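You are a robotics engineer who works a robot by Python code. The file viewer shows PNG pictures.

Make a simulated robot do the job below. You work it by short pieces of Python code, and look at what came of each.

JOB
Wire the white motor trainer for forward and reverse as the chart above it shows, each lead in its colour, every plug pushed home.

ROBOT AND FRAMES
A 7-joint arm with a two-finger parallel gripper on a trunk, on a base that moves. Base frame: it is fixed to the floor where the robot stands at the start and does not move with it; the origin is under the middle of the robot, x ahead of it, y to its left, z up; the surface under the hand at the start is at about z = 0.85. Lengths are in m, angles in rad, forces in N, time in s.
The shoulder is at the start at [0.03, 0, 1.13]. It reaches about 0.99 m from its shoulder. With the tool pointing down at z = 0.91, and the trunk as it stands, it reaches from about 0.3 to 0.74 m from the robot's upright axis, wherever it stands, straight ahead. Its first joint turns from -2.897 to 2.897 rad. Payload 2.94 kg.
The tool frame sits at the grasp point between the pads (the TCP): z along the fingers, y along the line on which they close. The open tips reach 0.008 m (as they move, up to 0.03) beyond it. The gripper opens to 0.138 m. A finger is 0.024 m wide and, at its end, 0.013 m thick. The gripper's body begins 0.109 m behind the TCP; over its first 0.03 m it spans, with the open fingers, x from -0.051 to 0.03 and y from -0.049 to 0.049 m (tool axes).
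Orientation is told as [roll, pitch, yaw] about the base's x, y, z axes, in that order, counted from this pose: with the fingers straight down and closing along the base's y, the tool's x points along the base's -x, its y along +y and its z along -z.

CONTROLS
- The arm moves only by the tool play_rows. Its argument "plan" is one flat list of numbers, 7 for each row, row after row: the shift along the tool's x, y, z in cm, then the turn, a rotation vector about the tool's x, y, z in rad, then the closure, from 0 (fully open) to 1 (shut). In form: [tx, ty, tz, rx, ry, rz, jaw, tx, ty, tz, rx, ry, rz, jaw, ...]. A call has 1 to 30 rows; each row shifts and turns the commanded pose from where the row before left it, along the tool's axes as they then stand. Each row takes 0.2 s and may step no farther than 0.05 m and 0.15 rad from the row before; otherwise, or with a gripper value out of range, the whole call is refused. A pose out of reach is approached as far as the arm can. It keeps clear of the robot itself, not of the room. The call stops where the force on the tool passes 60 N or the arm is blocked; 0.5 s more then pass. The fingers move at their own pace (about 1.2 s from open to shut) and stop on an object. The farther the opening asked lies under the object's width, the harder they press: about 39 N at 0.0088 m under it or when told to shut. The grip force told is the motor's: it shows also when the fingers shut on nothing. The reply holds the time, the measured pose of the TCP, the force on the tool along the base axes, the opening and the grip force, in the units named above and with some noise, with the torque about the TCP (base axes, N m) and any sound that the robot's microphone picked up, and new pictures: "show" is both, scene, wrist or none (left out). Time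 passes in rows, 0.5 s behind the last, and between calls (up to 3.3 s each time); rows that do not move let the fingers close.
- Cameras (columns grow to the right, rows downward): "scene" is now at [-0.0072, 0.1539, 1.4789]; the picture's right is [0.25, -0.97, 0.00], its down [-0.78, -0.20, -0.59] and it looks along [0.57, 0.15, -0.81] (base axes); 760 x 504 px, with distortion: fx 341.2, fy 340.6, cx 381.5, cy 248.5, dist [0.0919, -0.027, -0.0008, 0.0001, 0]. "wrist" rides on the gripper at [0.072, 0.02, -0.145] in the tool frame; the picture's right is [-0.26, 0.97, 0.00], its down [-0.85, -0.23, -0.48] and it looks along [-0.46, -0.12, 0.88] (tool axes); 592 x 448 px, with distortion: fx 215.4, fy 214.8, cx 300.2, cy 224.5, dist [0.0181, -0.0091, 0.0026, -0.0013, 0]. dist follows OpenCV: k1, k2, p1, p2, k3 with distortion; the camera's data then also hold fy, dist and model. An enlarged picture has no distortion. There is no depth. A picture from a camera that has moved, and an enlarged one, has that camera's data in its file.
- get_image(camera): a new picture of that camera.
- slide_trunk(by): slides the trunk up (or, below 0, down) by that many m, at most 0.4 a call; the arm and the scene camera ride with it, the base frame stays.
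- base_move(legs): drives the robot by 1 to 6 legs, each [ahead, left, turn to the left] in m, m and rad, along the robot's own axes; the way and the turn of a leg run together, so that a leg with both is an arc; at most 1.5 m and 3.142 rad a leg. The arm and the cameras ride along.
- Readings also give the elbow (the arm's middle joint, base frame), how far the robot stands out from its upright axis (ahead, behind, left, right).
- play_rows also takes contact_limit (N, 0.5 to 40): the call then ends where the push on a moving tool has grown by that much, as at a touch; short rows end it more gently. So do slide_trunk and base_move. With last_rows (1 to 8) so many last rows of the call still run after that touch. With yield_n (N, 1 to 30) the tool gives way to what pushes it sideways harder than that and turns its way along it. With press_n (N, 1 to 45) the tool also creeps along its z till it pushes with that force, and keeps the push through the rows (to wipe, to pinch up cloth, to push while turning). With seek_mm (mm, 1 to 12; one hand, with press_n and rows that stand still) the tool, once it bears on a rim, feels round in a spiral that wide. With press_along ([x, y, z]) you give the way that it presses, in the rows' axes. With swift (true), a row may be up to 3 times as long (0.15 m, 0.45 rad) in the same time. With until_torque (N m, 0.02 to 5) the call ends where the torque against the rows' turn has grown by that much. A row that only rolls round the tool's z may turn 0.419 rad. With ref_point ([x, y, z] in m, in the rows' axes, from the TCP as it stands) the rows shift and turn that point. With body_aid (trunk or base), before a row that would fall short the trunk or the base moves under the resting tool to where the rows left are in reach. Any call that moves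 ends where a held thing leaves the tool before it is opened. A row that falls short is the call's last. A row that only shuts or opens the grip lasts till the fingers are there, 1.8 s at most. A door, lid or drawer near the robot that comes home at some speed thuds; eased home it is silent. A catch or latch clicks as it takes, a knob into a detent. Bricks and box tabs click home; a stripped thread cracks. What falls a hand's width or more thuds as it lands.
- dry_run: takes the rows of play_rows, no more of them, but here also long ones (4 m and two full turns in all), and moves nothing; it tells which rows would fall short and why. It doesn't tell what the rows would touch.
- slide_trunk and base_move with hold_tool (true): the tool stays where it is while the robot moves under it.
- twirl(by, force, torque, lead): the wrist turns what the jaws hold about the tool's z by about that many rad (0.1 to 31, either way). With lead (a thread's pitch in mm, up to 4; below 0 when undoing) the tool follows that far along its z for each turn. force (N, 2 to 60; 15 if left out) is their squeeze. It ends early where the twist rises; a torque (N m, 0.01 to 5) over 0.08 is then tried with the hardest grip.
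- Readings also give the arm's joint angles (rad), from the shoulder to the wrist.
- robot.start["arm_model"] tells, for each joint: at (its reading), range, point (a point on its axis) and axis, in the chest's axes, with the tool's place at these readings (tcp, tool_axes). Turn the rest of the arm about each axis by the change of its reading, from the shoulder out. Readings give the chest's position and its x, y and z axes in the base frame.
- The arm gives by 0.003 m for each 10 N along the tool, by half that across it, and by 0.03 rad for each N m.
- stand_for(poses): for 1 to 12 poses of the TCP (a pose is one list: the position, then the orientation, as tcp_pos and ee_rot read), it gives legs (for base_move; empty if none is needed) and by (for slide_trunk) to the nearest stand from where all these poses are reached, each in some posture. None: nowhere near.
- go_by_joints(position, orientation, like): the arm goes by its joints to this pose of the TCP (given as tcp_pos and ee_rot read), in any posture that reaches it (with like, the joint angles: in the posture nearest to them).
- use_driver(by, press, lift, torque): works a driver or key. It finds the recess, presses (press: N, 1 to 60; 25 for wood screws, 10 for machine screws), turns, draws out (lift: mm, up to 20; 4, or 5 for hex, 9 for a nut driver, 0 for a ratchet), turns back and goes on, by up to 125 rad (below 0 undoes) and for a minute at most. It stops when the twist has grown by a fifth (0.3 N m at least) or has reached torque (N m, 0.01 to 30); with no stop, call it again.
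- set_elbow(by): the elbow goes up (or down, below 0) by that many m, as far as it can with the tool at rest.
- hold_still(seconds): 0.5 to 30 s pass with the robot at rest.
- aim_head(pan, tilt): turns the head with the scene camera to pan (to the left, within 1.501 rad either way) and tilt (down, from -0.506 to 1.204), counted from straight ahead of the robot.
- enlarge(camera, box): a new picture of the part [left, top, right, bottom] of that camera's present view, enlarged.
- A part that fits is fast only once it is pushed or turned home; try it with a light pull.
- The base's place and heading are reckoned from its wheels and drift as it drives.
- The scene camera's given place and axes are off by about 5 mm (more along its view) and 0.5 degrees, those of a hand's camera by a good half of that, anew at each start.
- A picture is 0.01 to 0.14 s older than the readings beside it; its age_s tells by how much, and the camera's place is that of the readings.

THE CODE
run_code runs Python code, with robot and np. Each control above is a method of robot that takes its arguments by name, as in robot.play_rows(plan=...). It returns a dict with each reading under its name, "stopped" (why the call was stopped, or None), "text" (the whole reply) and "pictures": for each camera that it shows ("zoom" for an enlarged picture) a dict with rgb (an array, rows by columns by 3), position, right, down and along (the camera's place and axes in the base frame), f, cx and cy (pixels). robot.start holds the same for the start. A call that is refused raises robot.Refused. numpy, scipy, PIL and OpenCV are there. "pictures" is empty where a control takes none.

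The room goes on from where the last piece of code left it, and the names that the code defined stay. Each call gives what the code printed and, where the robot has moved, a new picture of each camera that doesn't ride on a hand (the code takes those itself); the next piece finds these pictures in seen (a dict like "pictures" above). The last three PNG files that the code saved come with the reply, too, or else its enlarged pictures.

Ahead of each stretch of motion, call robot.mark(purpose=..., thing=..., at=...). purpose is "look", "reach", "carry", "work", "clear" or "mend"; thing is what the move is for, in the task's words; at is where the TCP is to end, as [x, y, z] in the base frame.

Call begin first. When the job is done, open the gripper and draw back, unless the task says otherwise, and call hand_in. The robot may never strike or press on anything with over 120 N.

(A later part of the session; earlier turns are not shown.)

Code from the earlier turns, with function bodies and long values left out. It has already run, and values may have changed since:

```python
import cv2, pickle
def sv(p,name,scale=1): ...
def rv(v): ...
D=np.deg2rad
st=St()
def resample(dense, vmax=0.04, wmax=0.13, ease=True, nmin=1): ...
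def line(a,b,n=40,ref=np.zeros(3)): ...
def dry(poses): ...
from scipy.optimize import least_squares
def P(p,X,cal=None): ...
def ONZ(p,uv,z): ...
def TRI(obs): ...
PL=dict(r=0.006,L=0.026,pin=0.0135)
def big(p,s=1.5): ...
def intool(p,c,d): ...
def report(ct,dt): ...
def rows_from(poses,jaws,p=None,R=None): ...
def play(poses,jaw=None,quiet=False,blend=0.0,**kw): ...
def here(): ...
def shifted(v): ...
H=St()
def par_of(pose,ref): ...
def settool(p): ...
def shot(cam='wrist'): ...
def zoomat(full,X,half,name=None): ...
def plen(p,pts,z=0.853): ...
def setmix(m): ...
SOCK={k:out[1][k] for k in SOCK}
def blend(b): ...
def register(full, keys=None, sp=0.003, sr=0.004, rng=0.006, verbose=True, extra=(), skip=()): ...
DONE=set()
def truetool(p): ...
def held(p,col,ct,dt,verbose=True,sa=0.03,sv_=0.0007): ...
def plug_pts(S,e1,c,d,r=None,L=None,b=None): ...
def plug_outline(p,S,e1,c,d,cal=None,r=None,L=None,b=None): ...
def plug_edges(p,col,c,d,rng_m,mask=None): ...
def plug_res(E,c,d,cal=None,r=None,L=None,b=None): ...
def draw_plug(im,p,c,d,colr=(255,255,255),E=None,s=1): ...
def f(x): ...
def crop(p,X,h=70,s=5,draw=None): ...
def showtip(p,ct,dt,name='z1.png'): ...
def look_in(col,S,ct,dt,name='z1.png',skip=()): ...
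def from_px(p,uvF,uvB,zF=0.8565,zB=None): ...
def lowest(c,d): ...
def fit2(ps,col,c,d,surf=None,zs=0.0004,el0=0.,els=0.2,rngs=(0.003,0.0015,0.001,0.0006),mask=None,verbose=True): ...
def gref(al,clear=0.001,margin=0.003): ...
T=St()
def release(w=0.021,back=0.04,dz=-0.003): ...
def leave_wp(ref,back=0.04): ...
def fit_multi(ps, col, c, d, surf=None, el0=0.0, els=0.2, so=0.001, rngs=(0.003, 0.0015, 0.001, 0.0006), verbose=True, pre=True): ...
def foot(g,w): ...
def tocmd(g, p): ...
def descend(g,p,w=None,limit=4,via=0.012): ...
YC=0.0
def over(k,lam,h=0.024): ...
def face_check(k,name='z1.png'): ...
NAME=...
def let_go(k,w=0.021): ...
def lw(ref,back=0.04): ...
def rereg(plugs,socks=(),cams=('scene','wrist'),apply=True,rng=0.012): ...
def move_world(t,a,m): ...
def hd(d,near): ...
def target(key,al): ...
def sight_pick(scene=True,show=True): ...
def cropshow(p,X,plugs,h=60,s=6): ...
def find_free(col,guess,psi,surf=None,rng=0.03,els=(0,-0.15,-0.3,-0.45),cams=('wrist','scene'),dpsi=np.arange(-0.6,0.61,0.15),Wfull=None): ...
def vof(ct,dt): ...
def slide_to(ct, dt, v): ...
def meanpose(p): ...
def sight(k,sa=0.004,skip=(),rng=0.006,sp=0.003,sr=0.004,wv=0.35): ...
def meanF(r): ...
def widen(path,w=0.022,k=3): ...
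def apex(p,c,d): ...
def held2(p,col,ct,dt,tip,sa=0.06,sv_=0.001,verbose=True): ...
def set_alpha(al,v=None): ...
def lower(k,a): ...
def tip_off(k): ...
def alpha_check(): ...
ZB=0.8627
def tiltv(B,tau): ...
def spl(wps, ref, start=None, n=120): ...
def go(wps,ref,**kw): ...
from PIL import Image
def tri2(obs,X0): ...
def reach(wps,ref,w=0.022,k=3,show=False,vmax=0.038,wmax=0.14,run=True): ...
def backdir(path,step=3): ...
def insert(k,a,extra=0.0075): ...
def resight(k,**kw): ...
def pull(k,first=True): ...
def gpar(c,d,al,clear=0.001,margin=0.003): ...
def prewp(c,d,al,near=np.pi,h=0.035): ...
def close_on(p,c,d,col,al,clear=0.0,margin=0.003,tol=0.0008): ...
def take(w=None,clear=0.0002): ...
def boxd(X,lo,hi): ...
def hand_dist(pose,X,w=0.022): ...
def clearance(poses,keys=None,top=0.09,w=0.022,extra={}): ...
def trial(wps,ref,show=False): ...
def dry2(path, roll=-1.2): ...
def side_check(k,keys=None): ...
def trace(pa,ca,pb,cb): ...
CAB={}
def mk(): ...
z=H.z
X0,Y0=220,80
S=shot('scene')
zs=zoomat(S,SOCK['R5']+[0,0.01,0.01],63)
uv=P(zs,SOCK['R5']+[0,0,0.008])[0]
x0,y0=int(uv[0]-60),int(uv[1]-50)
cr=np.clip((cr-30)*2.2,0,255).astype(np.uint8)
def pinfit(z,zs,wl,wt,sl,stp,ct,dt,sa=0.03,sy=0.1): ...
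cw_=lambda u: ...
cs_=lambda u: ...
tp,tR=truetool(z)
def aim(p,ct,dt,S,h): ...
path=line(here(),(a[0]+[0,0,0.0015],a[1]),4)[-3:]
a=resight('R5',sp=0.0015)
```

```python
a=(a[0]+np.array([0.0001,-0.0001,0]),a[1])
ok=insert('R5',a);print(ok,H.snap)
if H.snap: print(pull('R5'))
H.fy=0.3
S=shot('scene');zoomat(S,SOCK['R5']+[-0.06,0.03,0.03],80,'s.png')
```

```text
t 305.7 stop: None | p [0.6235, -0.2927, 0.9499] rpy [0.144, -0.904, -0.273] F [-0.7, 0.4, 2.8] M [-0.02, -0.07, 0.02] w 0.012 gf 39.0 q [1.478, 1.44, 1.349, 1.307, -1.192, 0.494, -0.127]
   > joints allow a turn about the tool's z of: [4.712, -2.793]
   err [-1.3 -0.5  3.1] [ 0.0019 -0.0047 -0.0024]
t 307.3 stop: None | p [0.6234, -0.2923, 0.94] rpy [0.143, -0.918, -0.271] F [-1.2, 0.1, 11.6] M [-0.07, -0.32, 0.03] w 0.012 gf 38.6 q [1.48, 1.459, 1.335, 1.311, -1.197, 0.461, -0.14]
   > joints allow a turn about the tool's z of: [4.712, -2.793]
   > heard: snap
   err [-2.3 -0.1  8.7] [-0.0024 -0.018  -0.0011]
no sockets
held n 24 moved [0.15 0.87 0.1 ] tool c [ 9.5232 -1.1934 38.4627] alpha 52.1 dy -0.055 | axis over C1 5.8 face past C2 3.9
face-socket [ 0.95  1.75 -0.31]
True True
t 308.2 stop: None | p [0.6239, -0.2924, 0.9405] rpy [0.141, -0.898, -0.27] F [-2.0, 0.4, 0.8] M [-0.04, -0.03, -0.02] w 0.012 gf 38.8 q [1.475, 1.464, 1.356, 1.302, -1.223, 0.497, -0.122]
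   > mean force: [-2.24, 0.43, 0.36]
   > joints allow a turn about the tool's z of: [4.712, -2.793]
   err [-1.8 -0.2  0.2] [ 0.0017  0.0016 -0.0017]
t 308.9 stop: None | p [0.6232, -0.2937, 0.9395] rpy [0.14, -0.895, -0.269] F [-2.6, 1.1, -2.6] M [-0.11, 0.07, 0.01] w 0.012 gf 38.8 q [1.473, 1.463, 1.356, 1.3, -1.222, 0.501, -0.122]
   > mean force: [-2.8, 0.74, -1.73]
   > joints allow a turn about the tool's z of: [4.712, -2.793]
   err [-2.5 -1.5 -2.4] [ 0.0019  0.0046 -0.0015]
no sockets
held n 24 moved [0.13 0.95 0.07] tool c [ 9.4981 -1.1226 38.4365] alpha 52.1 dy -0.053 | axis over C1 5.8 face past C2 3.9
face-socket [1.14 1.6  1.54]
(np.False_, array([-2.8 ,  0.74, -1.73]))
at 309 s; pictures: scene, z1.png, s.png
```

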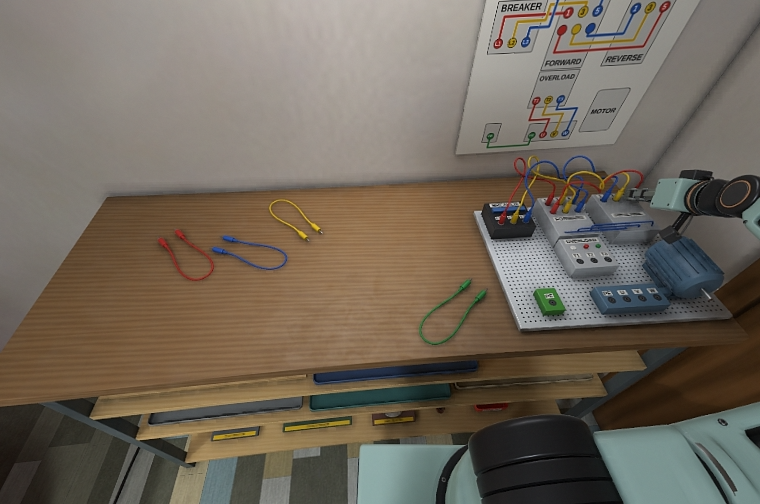

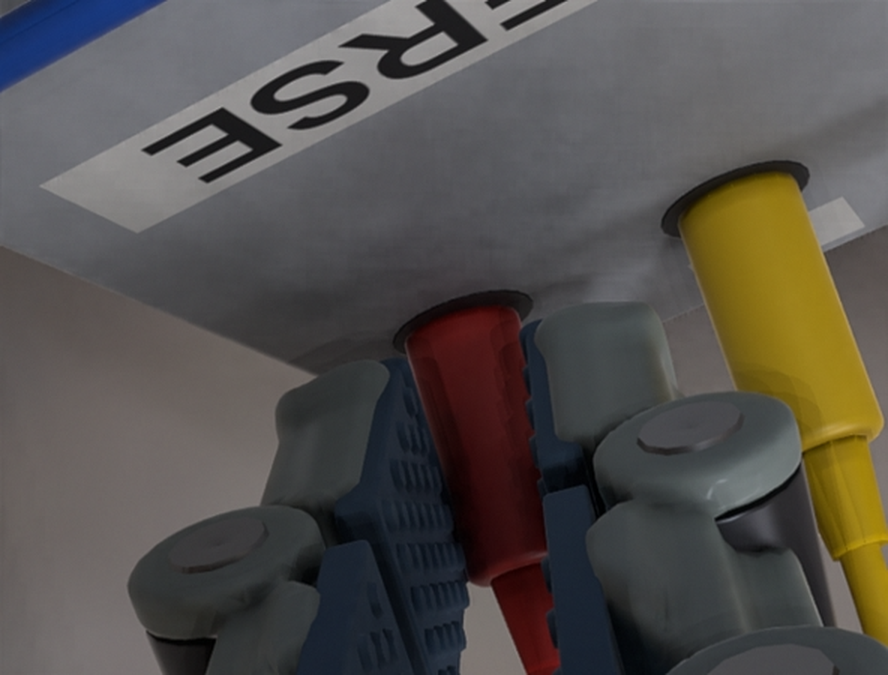

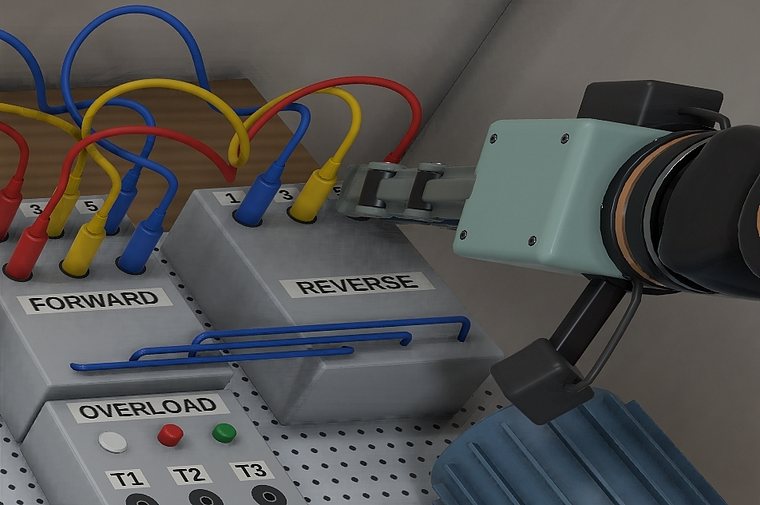

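```python
ref=target('Bc2',45)
# the hand is tilted a little here: count that as the path's starting tilt
b=here();dw=b[1]@np.array([np.sin(H.al),0,np.cos(H.al)]);w=np.cross([0,0,-1.],dw);st.tilt=w[:2].copy();print('tilt',st.tilt)
def lw2(ref,back):
    b=here();Rt=rv(np.r_[st.tilt,0]);w=np.r_[par_of((b[0],Rt.T@b[1]),ref),st.tilt];w[:3]=b[0]+b[1]@ref-b[1][:,2]*back;w[3]%=2*np.pi;return w
def mk(): return [lw2(ref,0.055)+np.r_[0,0,0.006,0,0,0,0],[0.525,-0.23,1.03,D(165),D(122)],[0.46,0.05,1.04,D(135),D(90)],[0.47,0.42,0.99,D(95),D(62)],[0.51,0.66,0.925,D(72),D(48)],prewp(T.c,T.d,T.al,D(70))]
print(np.round(mk()[0],3))
p=resample(spl(mk(),ref),vmax=0.044,wmax=0.147);print(len(p));clearance(p[3:],keys=list(DONE)+['R5'],top=0.14)
if dry(p)['text'].startswith('every'):
    let_go('R5',0.0175)
    robot.mark(purpose='reach',thing='blue lead plug',at=list(p[-1][0]-[0,0,0.035]))
    r=reach(mk(),ref,wmax=0.147,k=3,vmax=0.044)
```

```text
tilt [ 0.0861 -0.0069]
[ 0.61  -0.29   0.953  2.984  2.482  0.086 -0.007]
28
clear {}
dry: every row is in reach
rows 28
dry: every row is in reach
t 315.7 stop: None | p [0.5187, 0.6937, 0.9187] rpy [-0.006, 0.768, -1.94] F [1.3, -0.8, -0.4] M [-0.03, -0.02, 0.02] w 0.0216 gf 0.1 q [-0.22, 0.944, 0.648, 1.564, -0.168, 0.124, 2.564]
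   > joints allow a turn about the tool's z of: [1.571, -6.283]
   err [-1.1  0.7  3.5] [0.0011 0.0042 0.0016]
at 316 s; pictures: scene
```

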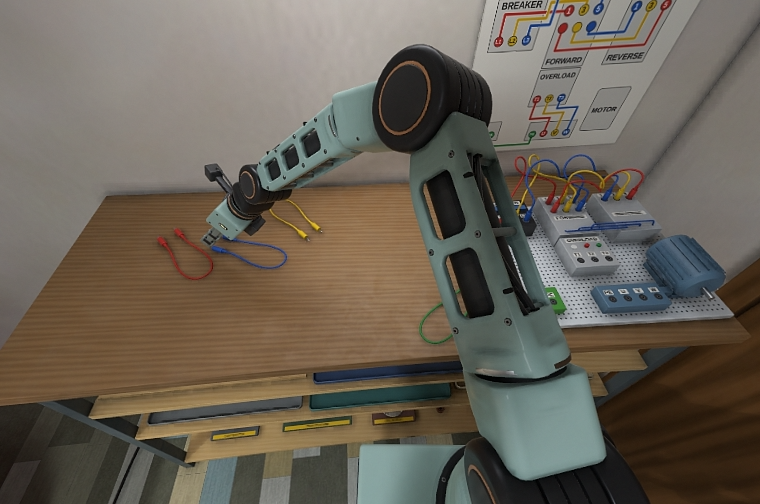

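```python
sight_pick(scene=False);print(T.c1,T.d1)
S=shot('scene');zoomat(S,SOCK['R1']+[-0.02,0.03,0.03],75,'s.png')
```

```text
coarse [-0.3  2.3  0. ] 0.9
plug [0.5305 0.7247 0.8568] psi 70.2 el -0.1 low 0.8508 [(48, 0.28)] off [[-0.0, -0.0, 1.0]]
[0.5305 0.7247 0.8578] [ 0.3387  0.9409 -0.0015]
at 316 s; pictures: z1.png, w.png, s.png
```

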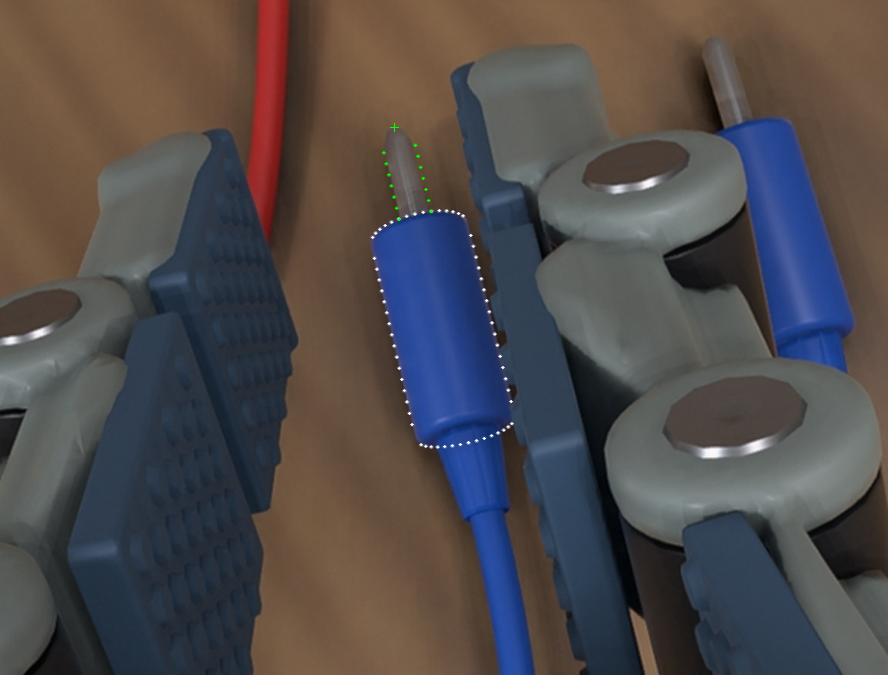

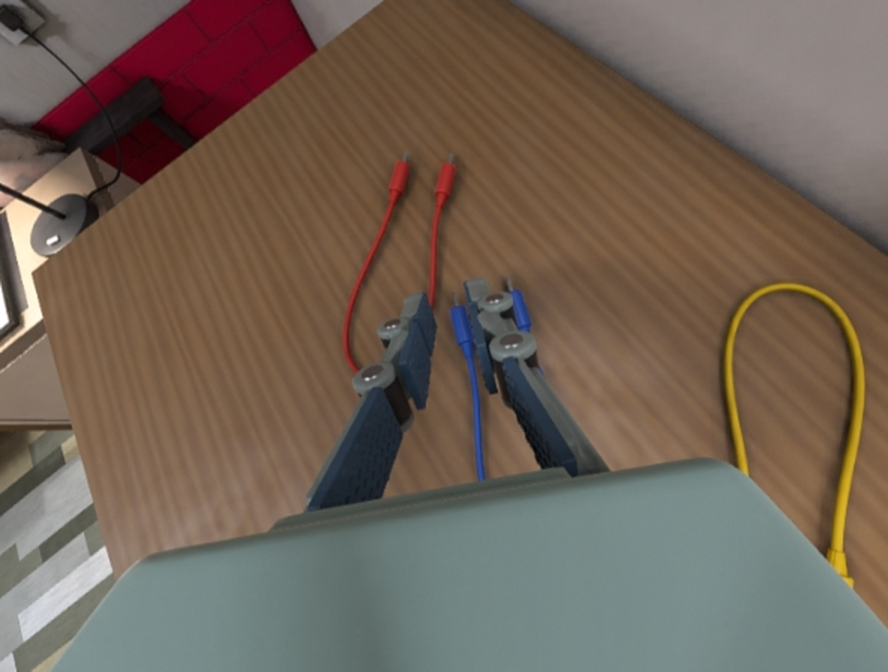

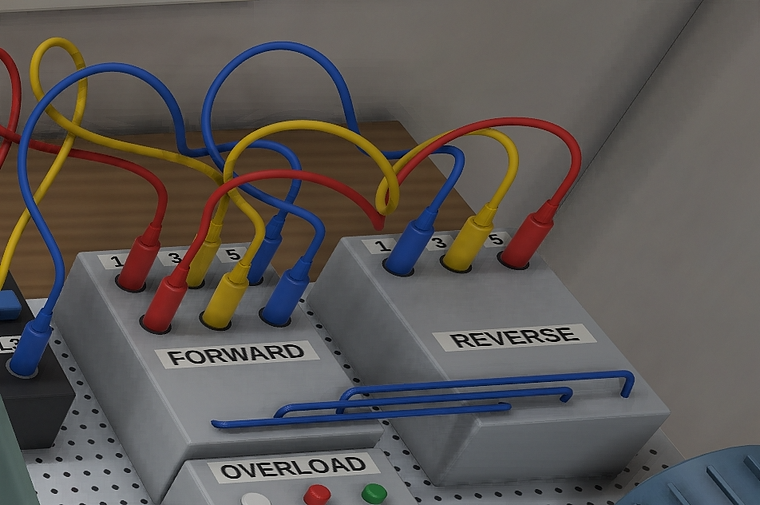

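```python
robot.mark(purpose='reach',thing='blue lead plug',at=list(T.g[0]))
def wdist(path):
    sh=st.chest_sh if hasattr(st,'chest_sh') else np.array([0.012,0.183,1.13])
    return np.round([np.linalg.norm(p-R[:,2]*0.285-sh) for p,R in path],2)
if take():
    alpha_check();blend(0.4);E_=np.pi/2+H.al
    wps=[[0.526,0.715,0.895,D(72),D(48)],[0.49,0.66,1.04,D(88),D(66)],[0.45,0.55,1.165,D(125),D(92),*tiltv(30,4)],[0.455,0.30,1.19,D(170),D(117),*tiltv(80,17)],[0.47,0.07,1.19,D(195),E_-D(3),*tiltv(98,24)]]
    p=go(wps,H.ct,show=True,run=False,vmax=0.038,wmax=0.14);backdir(p);print(wdist(p),dry2(p,2.2),dry2(p,-2))
```

```text
t 318.1 stop: stopped in row 6: the force on the tool changed by as much as was asked; the commanded pose now lies on the row's line, as far along as the tool got | p [0.5196, 0.6942, 0.8794] rpy [0.003, 0.782, -1.914] F [0.7, 0.3, 0.8] M [-0.03, 0.01, 0.01] w 0.0216 gf 0.1 q [-0.215, 1.033, 0.649, 1.552, -0.183, 0.063, 2.506]
   > joints allow a turn about the tool's z of: [1.92, -6.283]
   > stopped in row 6: the force on the tool changed by as much as was asked; the commanded pose now lies on the row's line, as far along as the tool got
   err [0. 0. 0.] [0. 0. 0.]
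plug [0.5303 0.724  0.8568] psi 69.8 el -0.1 low 0.8508 [(48, 0.44)]
tool c [ 5.7879  0.3919 38.118 ] alpha 45.3 dy 0.006 | axis over C1 6.0 face past C2 2.0
trim [-0.  -1.   0.2]
t 318.9 stop: None | p [0.5195, 0.6942, 0.8793] rpy [0.003, 0.782, -1.914] F [0.7, 0.1, 0.3] M [0.01, -0.02, -0.03] w 0.0123 gf 38.8 q [-0.215, 1.031, 0.649, 1.552, -0.183, 0.063, 2.506]
   > mean force: [0.01, 0.16, 0.16]
   > joints allow a turn about the tool's z of: [1.92, -6.283]
   err [-0.1  0.  -0.1] [0. 0. 0.]
held n 23 moved [ 0.18 -0.16 -0.55] tool c [ 5.9711 -0.1603 37.5693] alpha 45.3 dy -0.003 | axis over C1 6.6 face past C2 1.7
held n 23 moved [ 0.07  0.03 -0.18] tool c [ 6.0394 -0.1352 37.3934] alpha 45.3 dy -0.003 | axis over C1 6.7 face past C2 1.7
v by size 6.7 by height 6.3 -> 6.4
apex 13.8 grad 0.93 alpha 45.3 -> 45.3
rows 26
[-0.23  0.97  0.61  1.55  0.12  0.13  2.25] e0.0000 elb [0.31 0.27 1.31] wr [0.457 0.514 1.097]
[-0.39  0.71  0.37  1.43  0.25  0.63  2.2 ] e0.0000 elb [0.25 0.29 1.38] wr [0.476 0.518 1.236]
[-0.53  0.65  0.21  1.1   0.15  1.22  2.13] e0.0000 elb [0.22 0.31 1.39] wr [0.49  0.538 1.366]
[-0.63  0.71  0.12  0.75  0.03  1.71  1.88] e0.0000 elb [0.22 0.34 1.38] wr [0.484 0.563 1.451]
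[-0.7   0.59  0.02  0.87 -0.14  1.76  1.51] e0.0000 elb [0.19 0.33 1.41] wr [0.448 0.557 1.479]
[-0.74  0.34 -0.04  1.28 -0.35  1.57  1.17] e0.0000 elb [0.13 0.28 1.46] wr [0.395 0.51  1.475]
[-0.68  0.03 -0.08  1.72 -0.55  1.28  0.85] e0.0000 elb [0.05 0.21 1.49] wr [0.338 0.41  1.457]
[-0.55 -0.24 -0.18  2.04 -0.63  0.94  0.47] e0.0000 elb [-0.03  0.15  1.49] wr [0.294 0.278 1.438]
[-0.49 -0.42 -0.49  2.19 -0.56  0.61 -0.09] e0.0000 elb [-0.08  0.11  1.47] wr [0.263 0.135 1.416]
[-0.47 -0.42 -0.54  2.2  -0.5   0.57 -0.22] e0.0000 elb [-0.09  0.11  1.47] wr [0.259 0.113 1.413]
dry: every row is in reach
[0.528 0.72  0.876] B 251 tilt 89 tool z [ 0.23  0.65 -0.73]
[0.508 0.688 0.978] B 260 tilt 78 tool z [ 0.1   0.53 -0.84]
[0.479 0.641 1.074] B 275 tilt 64 tool z [-0.03  0.31 -0.95]
[0.456 0.588 1.143] B 296 tilt 51 tool z [-0.08  0.06 -0.99]
[0.45  0.516 1.172] B 319 tilt 39 tool z [ 0.02 -0.15 -0.99]
[0.452 0.42  1.185] B 351 tilt 28 tool z [ 0.2  -0.3  -0.93]
[0.455 0.306 1.19 ] B 30 tilt 25 tool z [ 0.39 -0.34 -0.86]
[0.46  0.195 1.19 ] B 61 tilt 24 tool z [ 0.55 -0.26 -0.79]
[0.469 0.086 1.19 ] B 87 tilt 25 tool z [ 0.68 -0.15 -0.72]
[0.47 0.07 1.19] B 91 tilt 25 tool z [ 0.69 -0.13 -0.71]
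[0.55 0.55 0.56 0.58 0.6  0.62 0.64 0.66 0.68 0.69 0.7  0.69 0.68 0.66 0.64 0.62 0.59 0.55 0.52 0.49 0.46 0.43 0.41 0.39 0.38 0.38] (26, 'every row is in reach') (26, 'every row is in reach')
at 319 s; pictures: scene, z1.png
```

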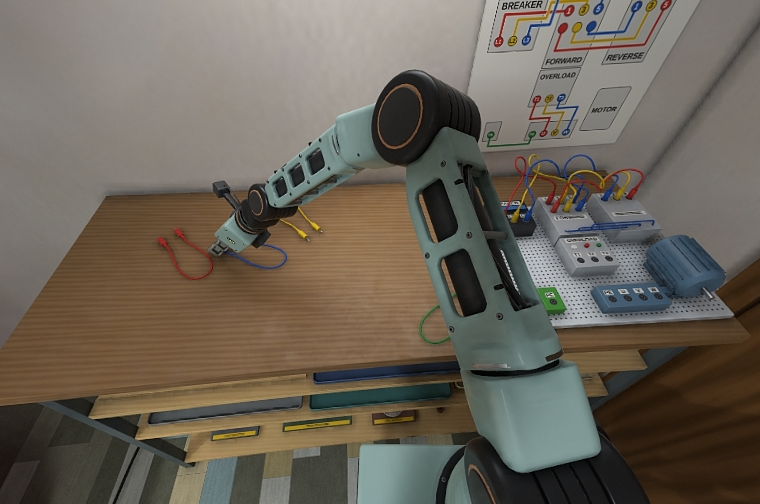

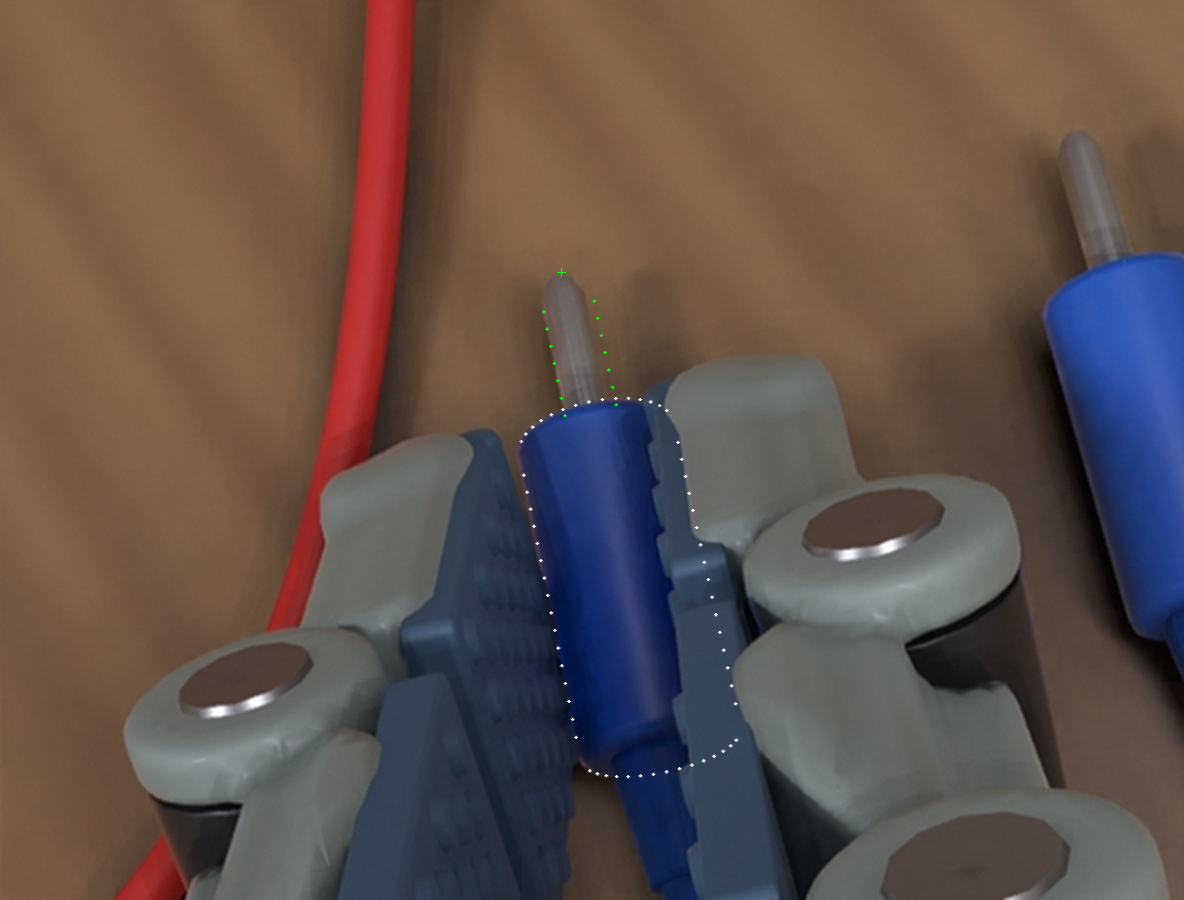

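```python
H.ct=slide_to(H.ct,H.dt,0.006)
robot.mark(purpose='carry',thing='blue lead to OVERLOAD T3',at=list(SOCK['T3']+[-0.023,-0.01,0.055]))
wps=[[0.526,0.715,0.895,D(72),D(48)],[0.485,0.655,1.04,D(88),D(65)],[0.44,0.53,1.165,D(125),D(90),*tiltv(30,4)],[0.45,0.29,1.19,D(170),D(117),*tiltv(80,17)],[0.468,0.068,1.19,D(195),E_-D(2),*tiltv(100,24)]]
r=go(wps,H.ct,vmax=0.038,wmax=0.14)
```

```text
rows 26
dry: every row is in reach
t 325.6 stop: None | p [0.4449, 0.0732, 1.2189] rpy [-0.533, -0.646, 0.603] F [-0.1, -0.5, 0.3] M [0.02, 0.06, 0.0] w 0.0123 gf 38.8 q [1.7, 1.073, 2.306, 2.236, -1.4, 1.283, 0.426]
   > joints allow a turn about the tool's z of: [3.142, -3.316]
   err [ 0.4 -2.2 -0.8] [ 0.0001 -0.0026 -0.0072]
at 326 s; pictures: scene
```

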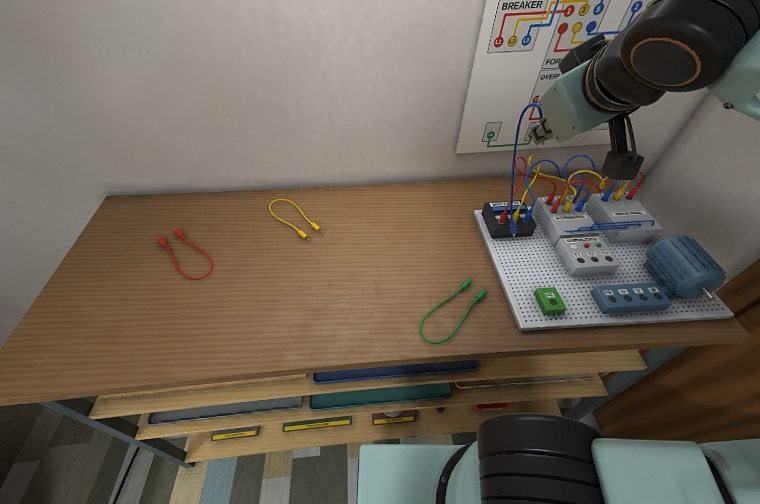

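```python
S=shot('scene');zs=zoomat(S,np.array([480.,215.]),90,'s.png');W=shot();sv(W,'w.png',1.5)
```

```text
at 329 s; pictures: s.png, w.png
```

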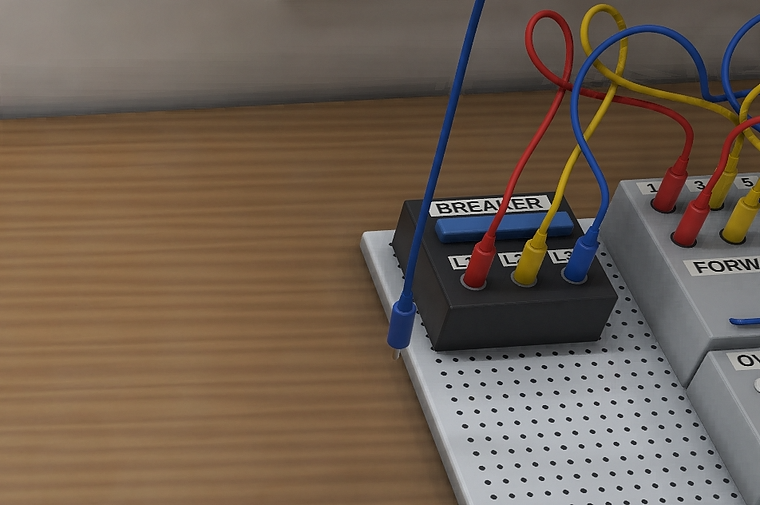

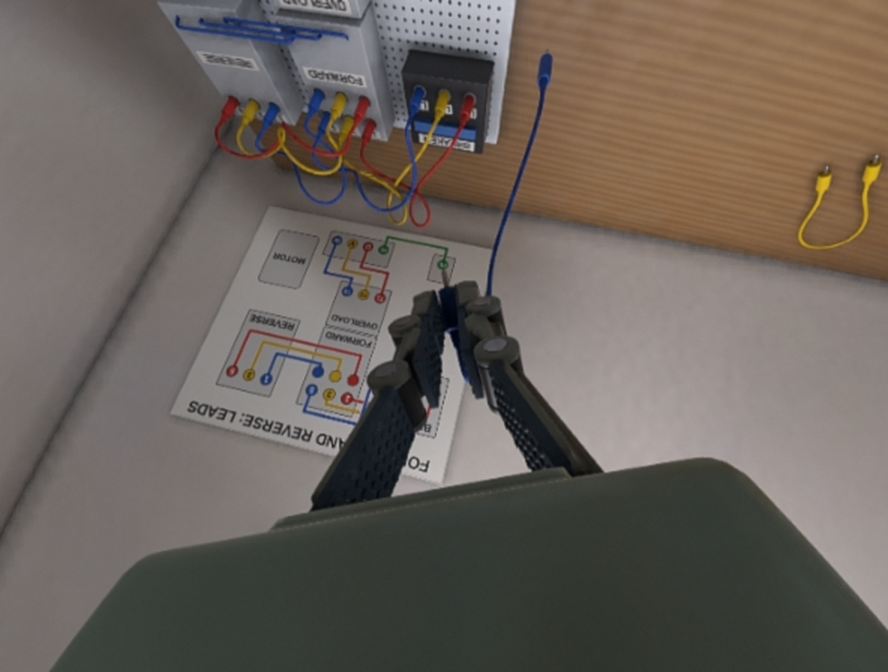

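```python
X,e=TRI([(zs,np.array([395.,360.])),(W,np.array([547.,49.])/1.5)]);print(X,e)
X2,e=TRI([(zs,np.array([406.,300.])),(W,np.array([543.,92.])/1.5)]);print(X2,e)
```

```text
[0.4972 0.0931 0.9194] [0.0016 0.0016]
[0.5005 0.0975 0.9645] [0.0038 0.0038]
at 329 s; pictures: none, as the robot has not moved
```

```python
def mk(dE): return [[0.464,0.098,1.122,D(195),E_-D(dE),*tiltv(100,25)],[0.457,0.005,1.035,D(198),E_-D(dE),*tiltv(92,22)],[0.456,-0.105,0.968,D(203),E_-D(dE/2),*tiltv(88,13)],[0.459,-0.163,0.94,D(205),E_,*tiltv(85,3)],over('T3',205)]
p=resample(spl(mk(2),H.ct),vmax=0.024,wmax=0.14);print(wdist(p),dry2(p,2.2));clearance(p,top=0.1,w=0.012)
if dry2(p,2.2)[1].startswith('every'): r=go(mk(2),H.ct,vmax=0.024)
```

```text
[0.36 0.35 0.33 0.31 0.3  0.3  0.3  0.31 0.31 0.32 0.33 0.34 0.36 0.38 0.4  0.42 0.45 0.48 0.51 0.51] (20, 'every row is in reach')
clear {}
rows 20
dry: every row is in reach
t 334.3 stop: None | p [0.4363, -0.1847, 0.9521] rpy [-0.009, -0.79, 0.442] F [0.1, 0.7, -1.0] M [-0.03, 0.04, 0.0] w 0.0123 gf 39.0 q [1.895, 1.717, 1.744, 1.731, -1.213, 1.124, -0.695]
   > joints allow a turn about the tool's z of: [5.061, -2.269]
   err [-2.  -1.6 -3.4] [-0.0057 -0.0027 -0.0007]
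at 334 s; pictures: scene
```

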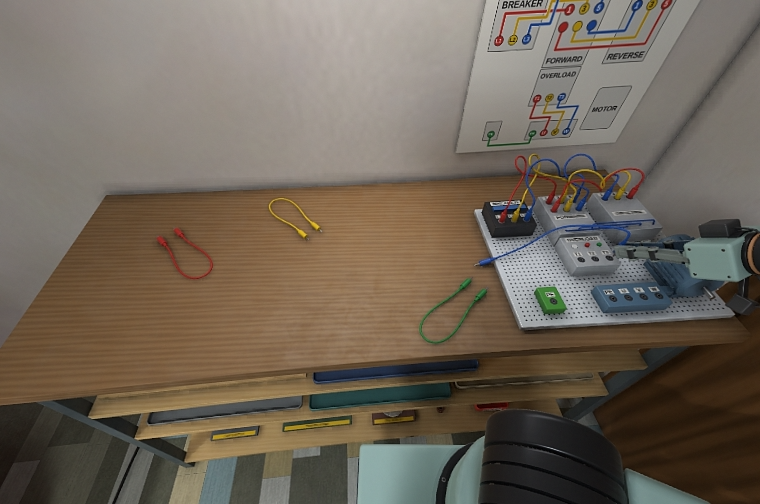

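```python
a=sight('T3',wv=0.15);side_check('T3',['T1','T2','T3','MPE','U','V','W','PE'])
S=shot('scene');zoomat(S,np.array([545.,255.]),90,'w.png')
```

```text
reg [-2.03 -1.43 -0.8  -2.35  2.1  -1.37] sd [0.12 0.14 0.08 0.74 0.57 0.53]
    {'T1': [-0.0, -0.0], 'T2': [0.1, -0.0], 'T3': [0.3, 0.0], 'MPE': [-0.2, -0.2], 'U': [0.1, 0.0], 'V': [0.1, 0.0], 'W': [-0.2, 0.0], 'PE': [-0.0, 0.2]}
held n 24 moved [-0.04  0.23  0.49] tool c [ 5.7315  0.0117 38.6492] alpha 45.2 dy 0.031 | axis over C1 5.6 face past C2 2.3
v grasp 6.0 now 5.6; sideways slip 0.31
tip-socket [-2.02 -2.02  7.11] tilt [-0.004  0.003  0.   ]
v 0.0059468660129069675
at 334 s; pictures: z1.png, z2.png, w.png
```

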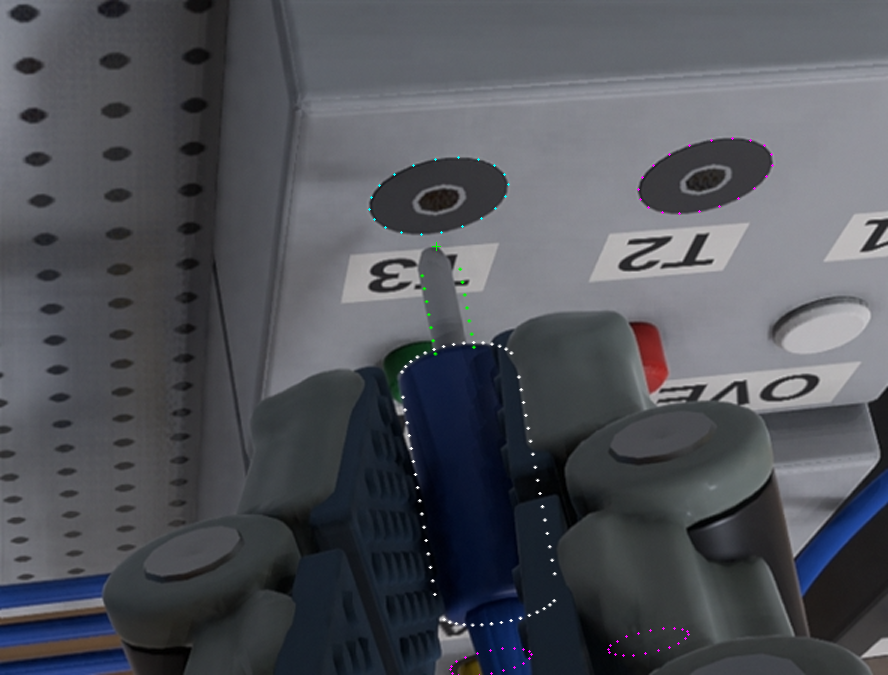

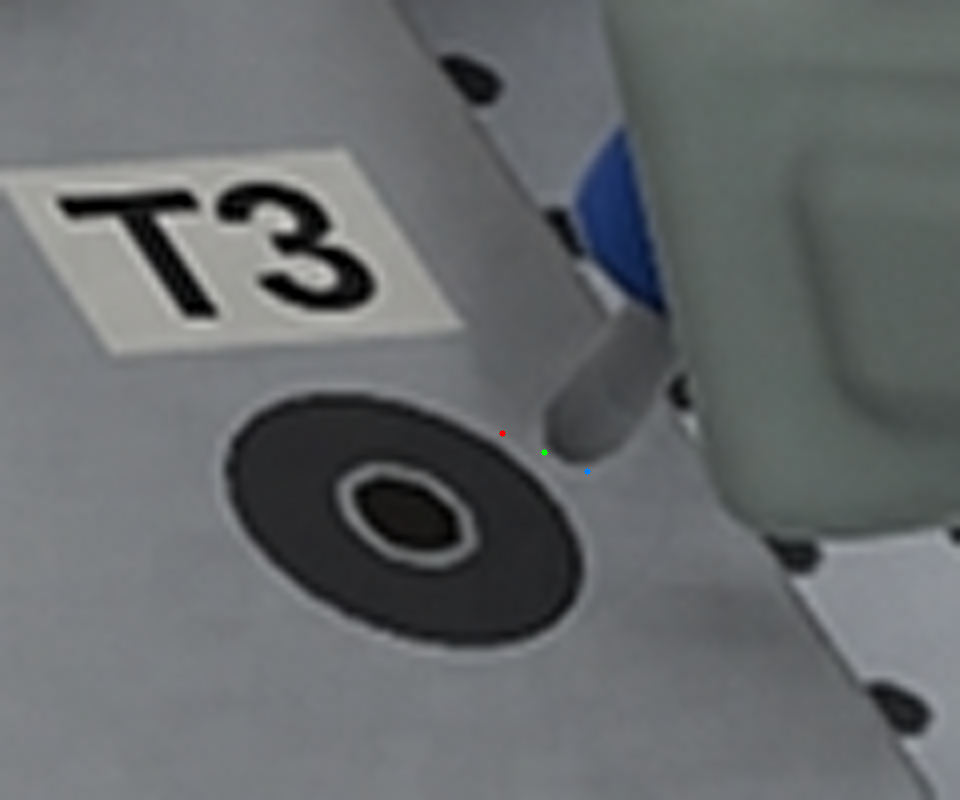

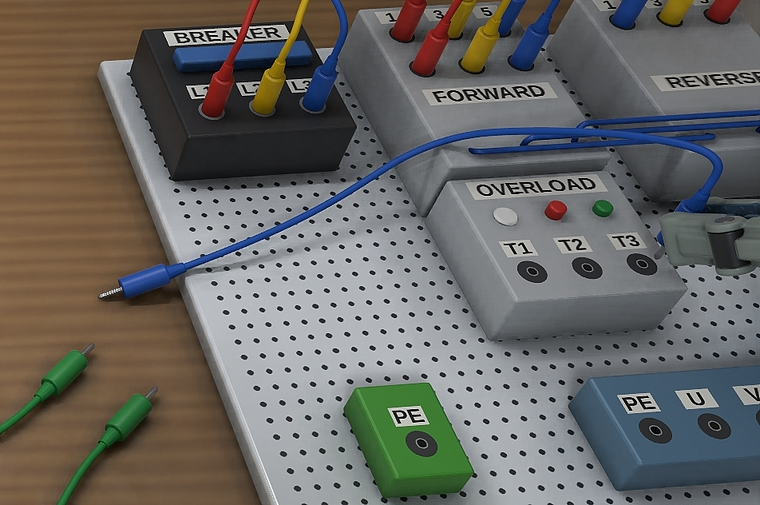

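```python
H.d2[1]=0.005;H.d2/=np.linalg.norm(H.d2);H.c2=slide_to(H.c2,H.d2,0.0061);H.c2[1]-=0.0001;H.ct=H.c2.copy();H.dt=H.d2.copy();a=aim(H.z,H.c2,H.d2,SOCK['T3'],0.002)
lower('T3',a);a=resight('T3')
```

```text
tip-socket [-1.97 -2.48  7.18] tilt [0.003 0.006 0.   ]
t 335.0 stop: None | p [0.4377, -0.1818, 0.9483] rpy [0.003, -0.792, 0.432] F [-0.3, 0.2, 0.3] M [-0.03, 0.0, -0.03] w 0.0123 gf 38.7 q [1.894, 1.723, 1.737, 1.731, -1.213, 1.119, -0.691]
   > joints allow a turn about the tool's z of: [5.061, -2.269]
   err [-2.8 -1.  -3.1] [-0.0006 -0.0071 -0.0022]
reg [-2.01 -0.78 -1.73 -2.89  0.85 -0.78] sd [0.11 0.13 0.07 0.72 0.55 0.51]
    {'T1': [0.1, -0.1], 'T2': [0.0, 0.0], 'T3': [0.3, 0.1], 'MPE': [-0.1, -0.0], 'U': [0.0, -0.1], 'V': [0.1, 0.2], 'W': [-0.2, -0.1], 'PE': [-0.0, 0.1]}
tip-socket [-0.38  0.62  3.63] tilt [-0.005  0.005  0.   ]
at 335 s; pictures: scene, z1.png
```

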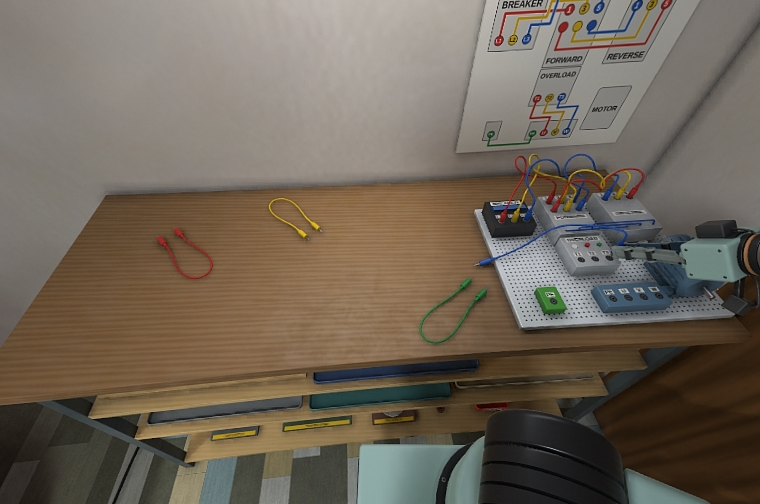

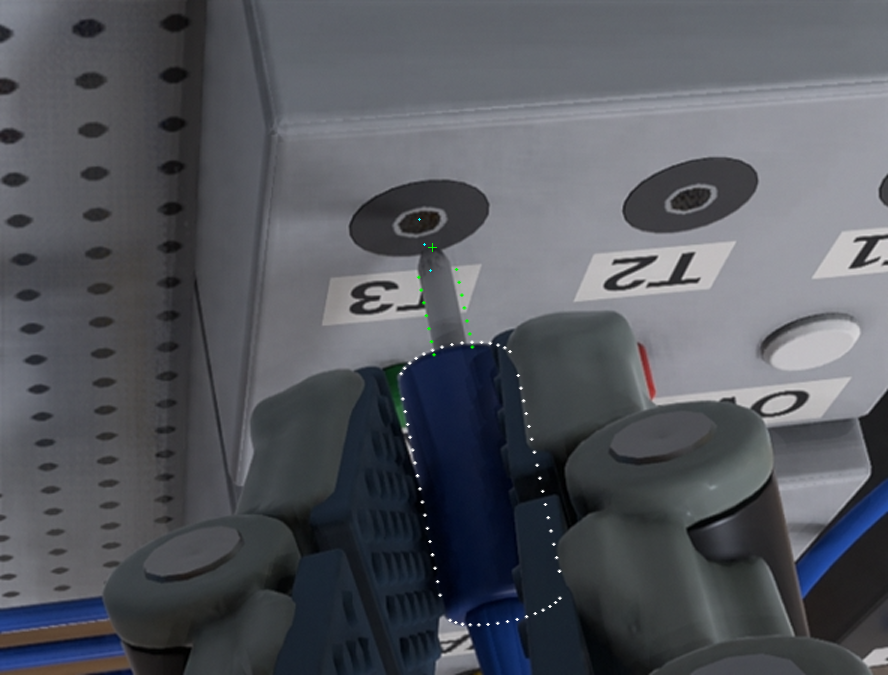

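```python
ok=insert('T3',a);print(ok,H.snap)
if H.snap: print(pull('T3'))
```

```text
t 336.3 stop: None | p [0.4384, -0.1822, 0.9399] rpy [0.008, -0.787, 0.431] F [0.4, 0.1, 3.2] M [0.05, -0.05, 0.03] w 0.0123 gf 38.7 q [1.89, 1.726, 1.723, 1.726, -1.218, 1.112, -0.698]
   > joints allow a turn about the tool's z of: [5.061, -2.269]
   err [-2.8 -1.  -2. ] [ 0.0053 -0.0063  0.0003]
t 337.9 stop: None | p [0.4383, -0.1815, 0.9309] rpy [0.006, -0.795, 0.431] F [-4.4, 0.2, 12.7] M [0.12, -0.12, 0.04] w 0.0123 gf 38.8 q [1.892, 1.763, 1.714, 1.723, -1.244, 1.108, -0.712]
   > joints allow a turn about the tool's z of: [5.236, -2.269]
   > heard: snap
   err [-3.7 -0.7  4.5] [ 0.0073 -0.0141 -0.0011]
held n 24 moved [-0.41 -0.07  0.59] tool c [ 5.4892 -0.1124 38.7654] alpha 44.8 dy 0.021 | axis over C1 5.5 face past C2 2.3
face-socket [ 0.72  0.35 -0.35]
True True
t 338.8 stop: None | p [0.439, -0.1825, 0.9305] rpy [0.012, -0.776, 0.428] F [-2.2, 0.2, -7.2] M [-0.04, 0.2, 0.03] w 0.0123 gf 39.1 q [1.885, 1.744, 1.712, 1.723, -1.241, 1.115, -0.698]
   > mean force: [-2.2, 0.14, -5.04]
   > joints allow a turn about the tool's z of: [5.236, -2.269]
   err [-3.  -1.7 -5.4] [0.0033 0.0049 0.0001]
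held n 24 moved [-0.3   0.    0.79] tool c [ 5.5986 -0.0367 38.9682] alpha 44.9 dy 0.033 | axis over C1 5.4 face past C2 2.5
face-socket [ 0.87  0.48 -0.46]
(np.True_, array([-2.2 ,  0.14, -5.04]))
at 339 s; pictures: scene, z1.png
```

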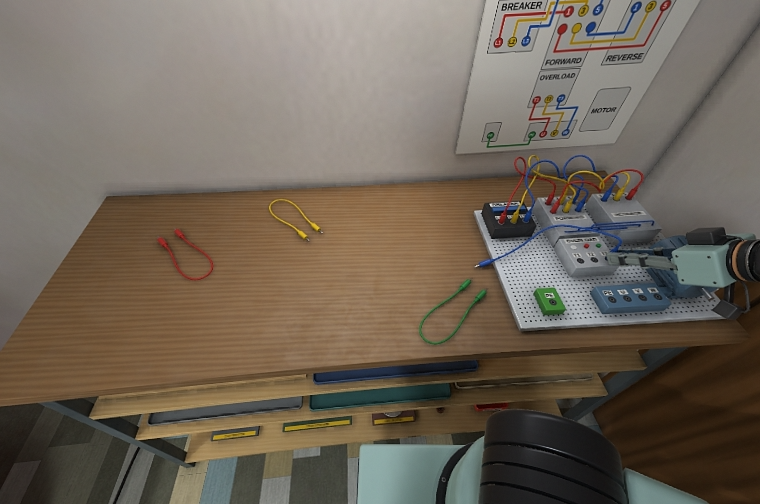

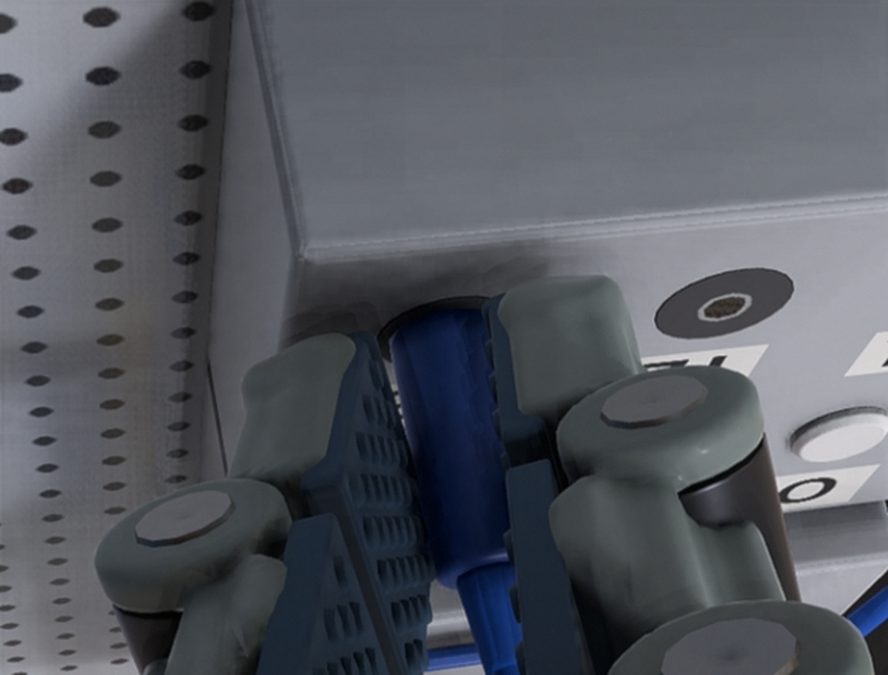

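```python
S=shot('scene');g=ONZ(S,np.array([480.,265.]),0.858);print(g)
c,d=find_free('b',g,D(105),cams=('scene','wrist'),Wfull=H.W)
zoomat(S,np.array([545.,255.]),90,'s.png');sv(H.W,'w.png',1.5)
T.al=D(42)
for yaw,roll in((0,0),(-5,0),(0,5)):
    T.yaw=D(yaw);T.roll=D(roll);g=gpar(T.c,T.d,T.al,0.0003);print(yaw,roll,end=' ');clearance([g],top=0.05,extra=CAB);print('   foot',np.round(np.array(foot(g,0.022)),4).tolist())
```

```text
[0.4758 0.0871 0.858 ]
scene coarse 0.82 [0.4766 0.0884 0.8576] [-0.1005  0.8948 -0.435 ]
wrist coarse 0.71
plug [0.4783 0.0885 0.8561] psi 100.7 el -19.2 low 0.8506 [(48, 0.18), (41, 0.25)] off [[-0.4, -0.7, -0.4], [0.4, 0.7, -0.5]]
plug [0.4783 0.0885 0.8561] psi 100.8 el -19.2 low 0.8506 [(48, 0.18), (41, 0.25)] off [[-0.4, -0.7, -0.4], [0.4, 0.7, -0.5]]
0 0 clear {}
   foot [[[0.4932, 0.0717, 0.8565], [0.506, 0.0741, 0.8565]], [[0.4716, 0.0676, 0.8565], [0.4588, 0.0652, 0.8565]]]
-5 0 clear {}
   foot [[[0.4927, 0.0707, 0.8565], [0.5056, 0.072, 0.8565]], [[0.4708, 0.0685, 0.8565], [0.4578, 0.0672, 0.8565]]]
0 5 clear {}
   foot [[[0.4936, 0.0721, 0.8574], [0.5062, 0.0749, 0.8585]], [[0.4722, 0.0674, 0.8556], [0.4595, 0.0646, 0.8545]]]
at 339 s; pictures: z1.png, s.png, w.png
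```

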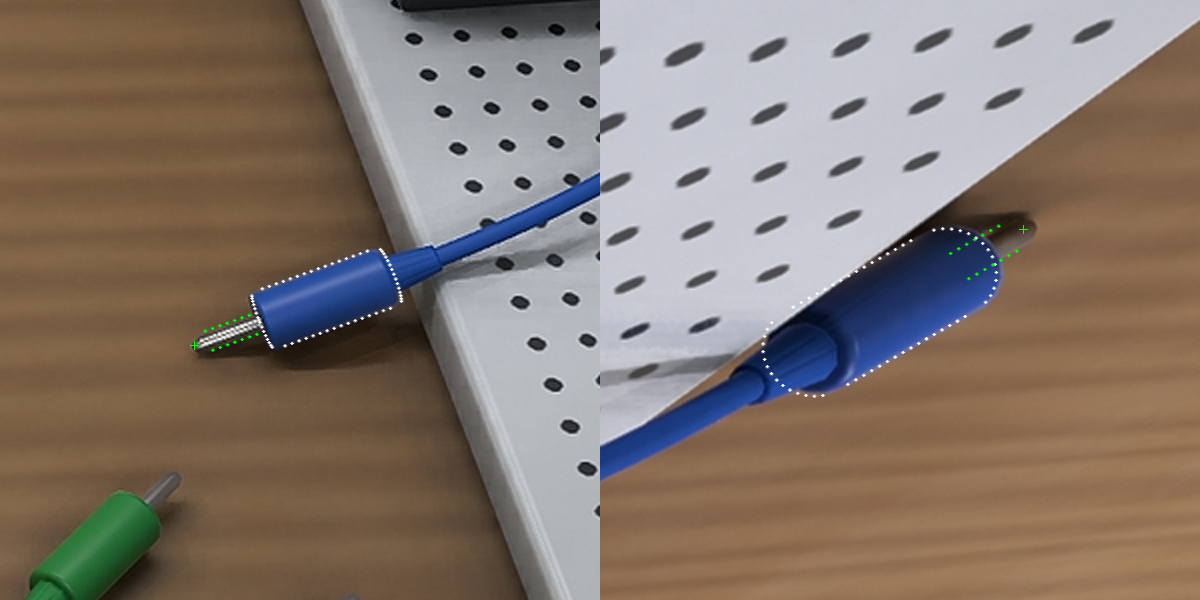

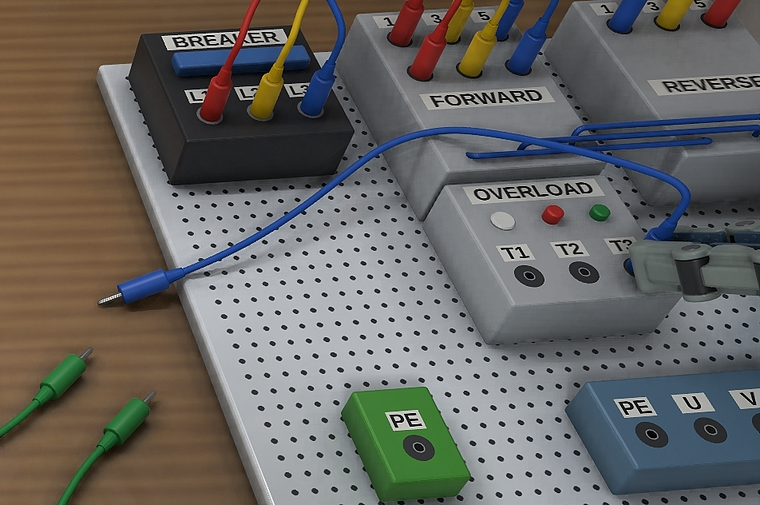

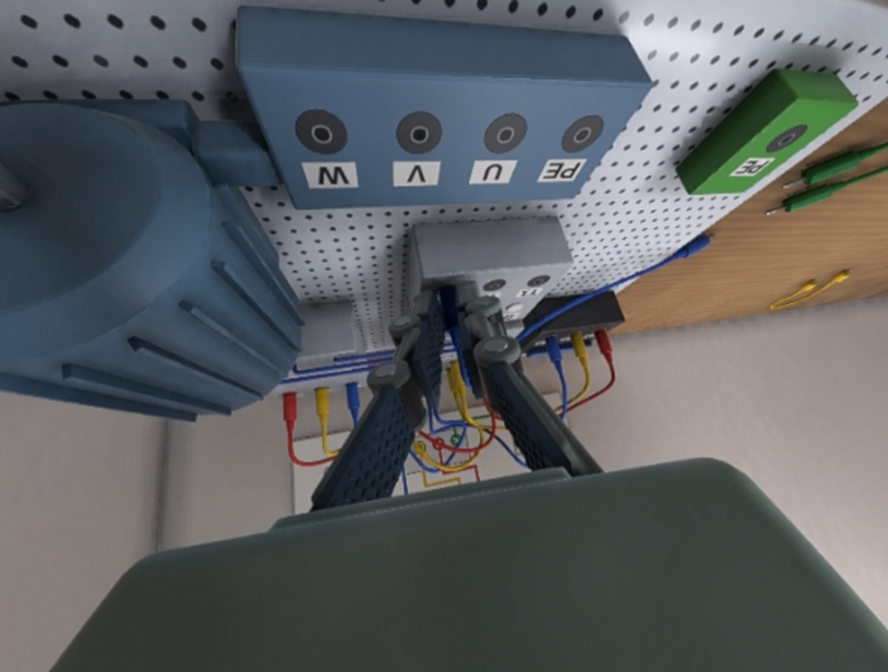

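```python
zs=T.views[0];uv=P(zs,T.c-T.d*0.02)[0];x0,y0=int(uv[0]-80),int(uv[1]-70);cr=cv2.resize(zs['rgb'][y0:y0+140,x0:x0+160],None,fx=6,fy=6,interpolation=cv2.INTER_CUBIC).copy()
for yy,col in ((0.052,(255,0,0)),(0.056,(0,255,0)),(0.060,(0,128,255))):
    for xx in np.arange(0.44,0.53,0.005):
        u=P(zs,np.array([xx,yy+(xx-0.48)*0.083,ZB]))[0];cv2.circle(cr,(int((u[0]-x0+0.5)*6),int((u[1]-y0+0.5)*6)),2,col,-1)
Image.fromarray(cr).save('z2.png')
```

```text
at 339 s; pictures: z2.png
```

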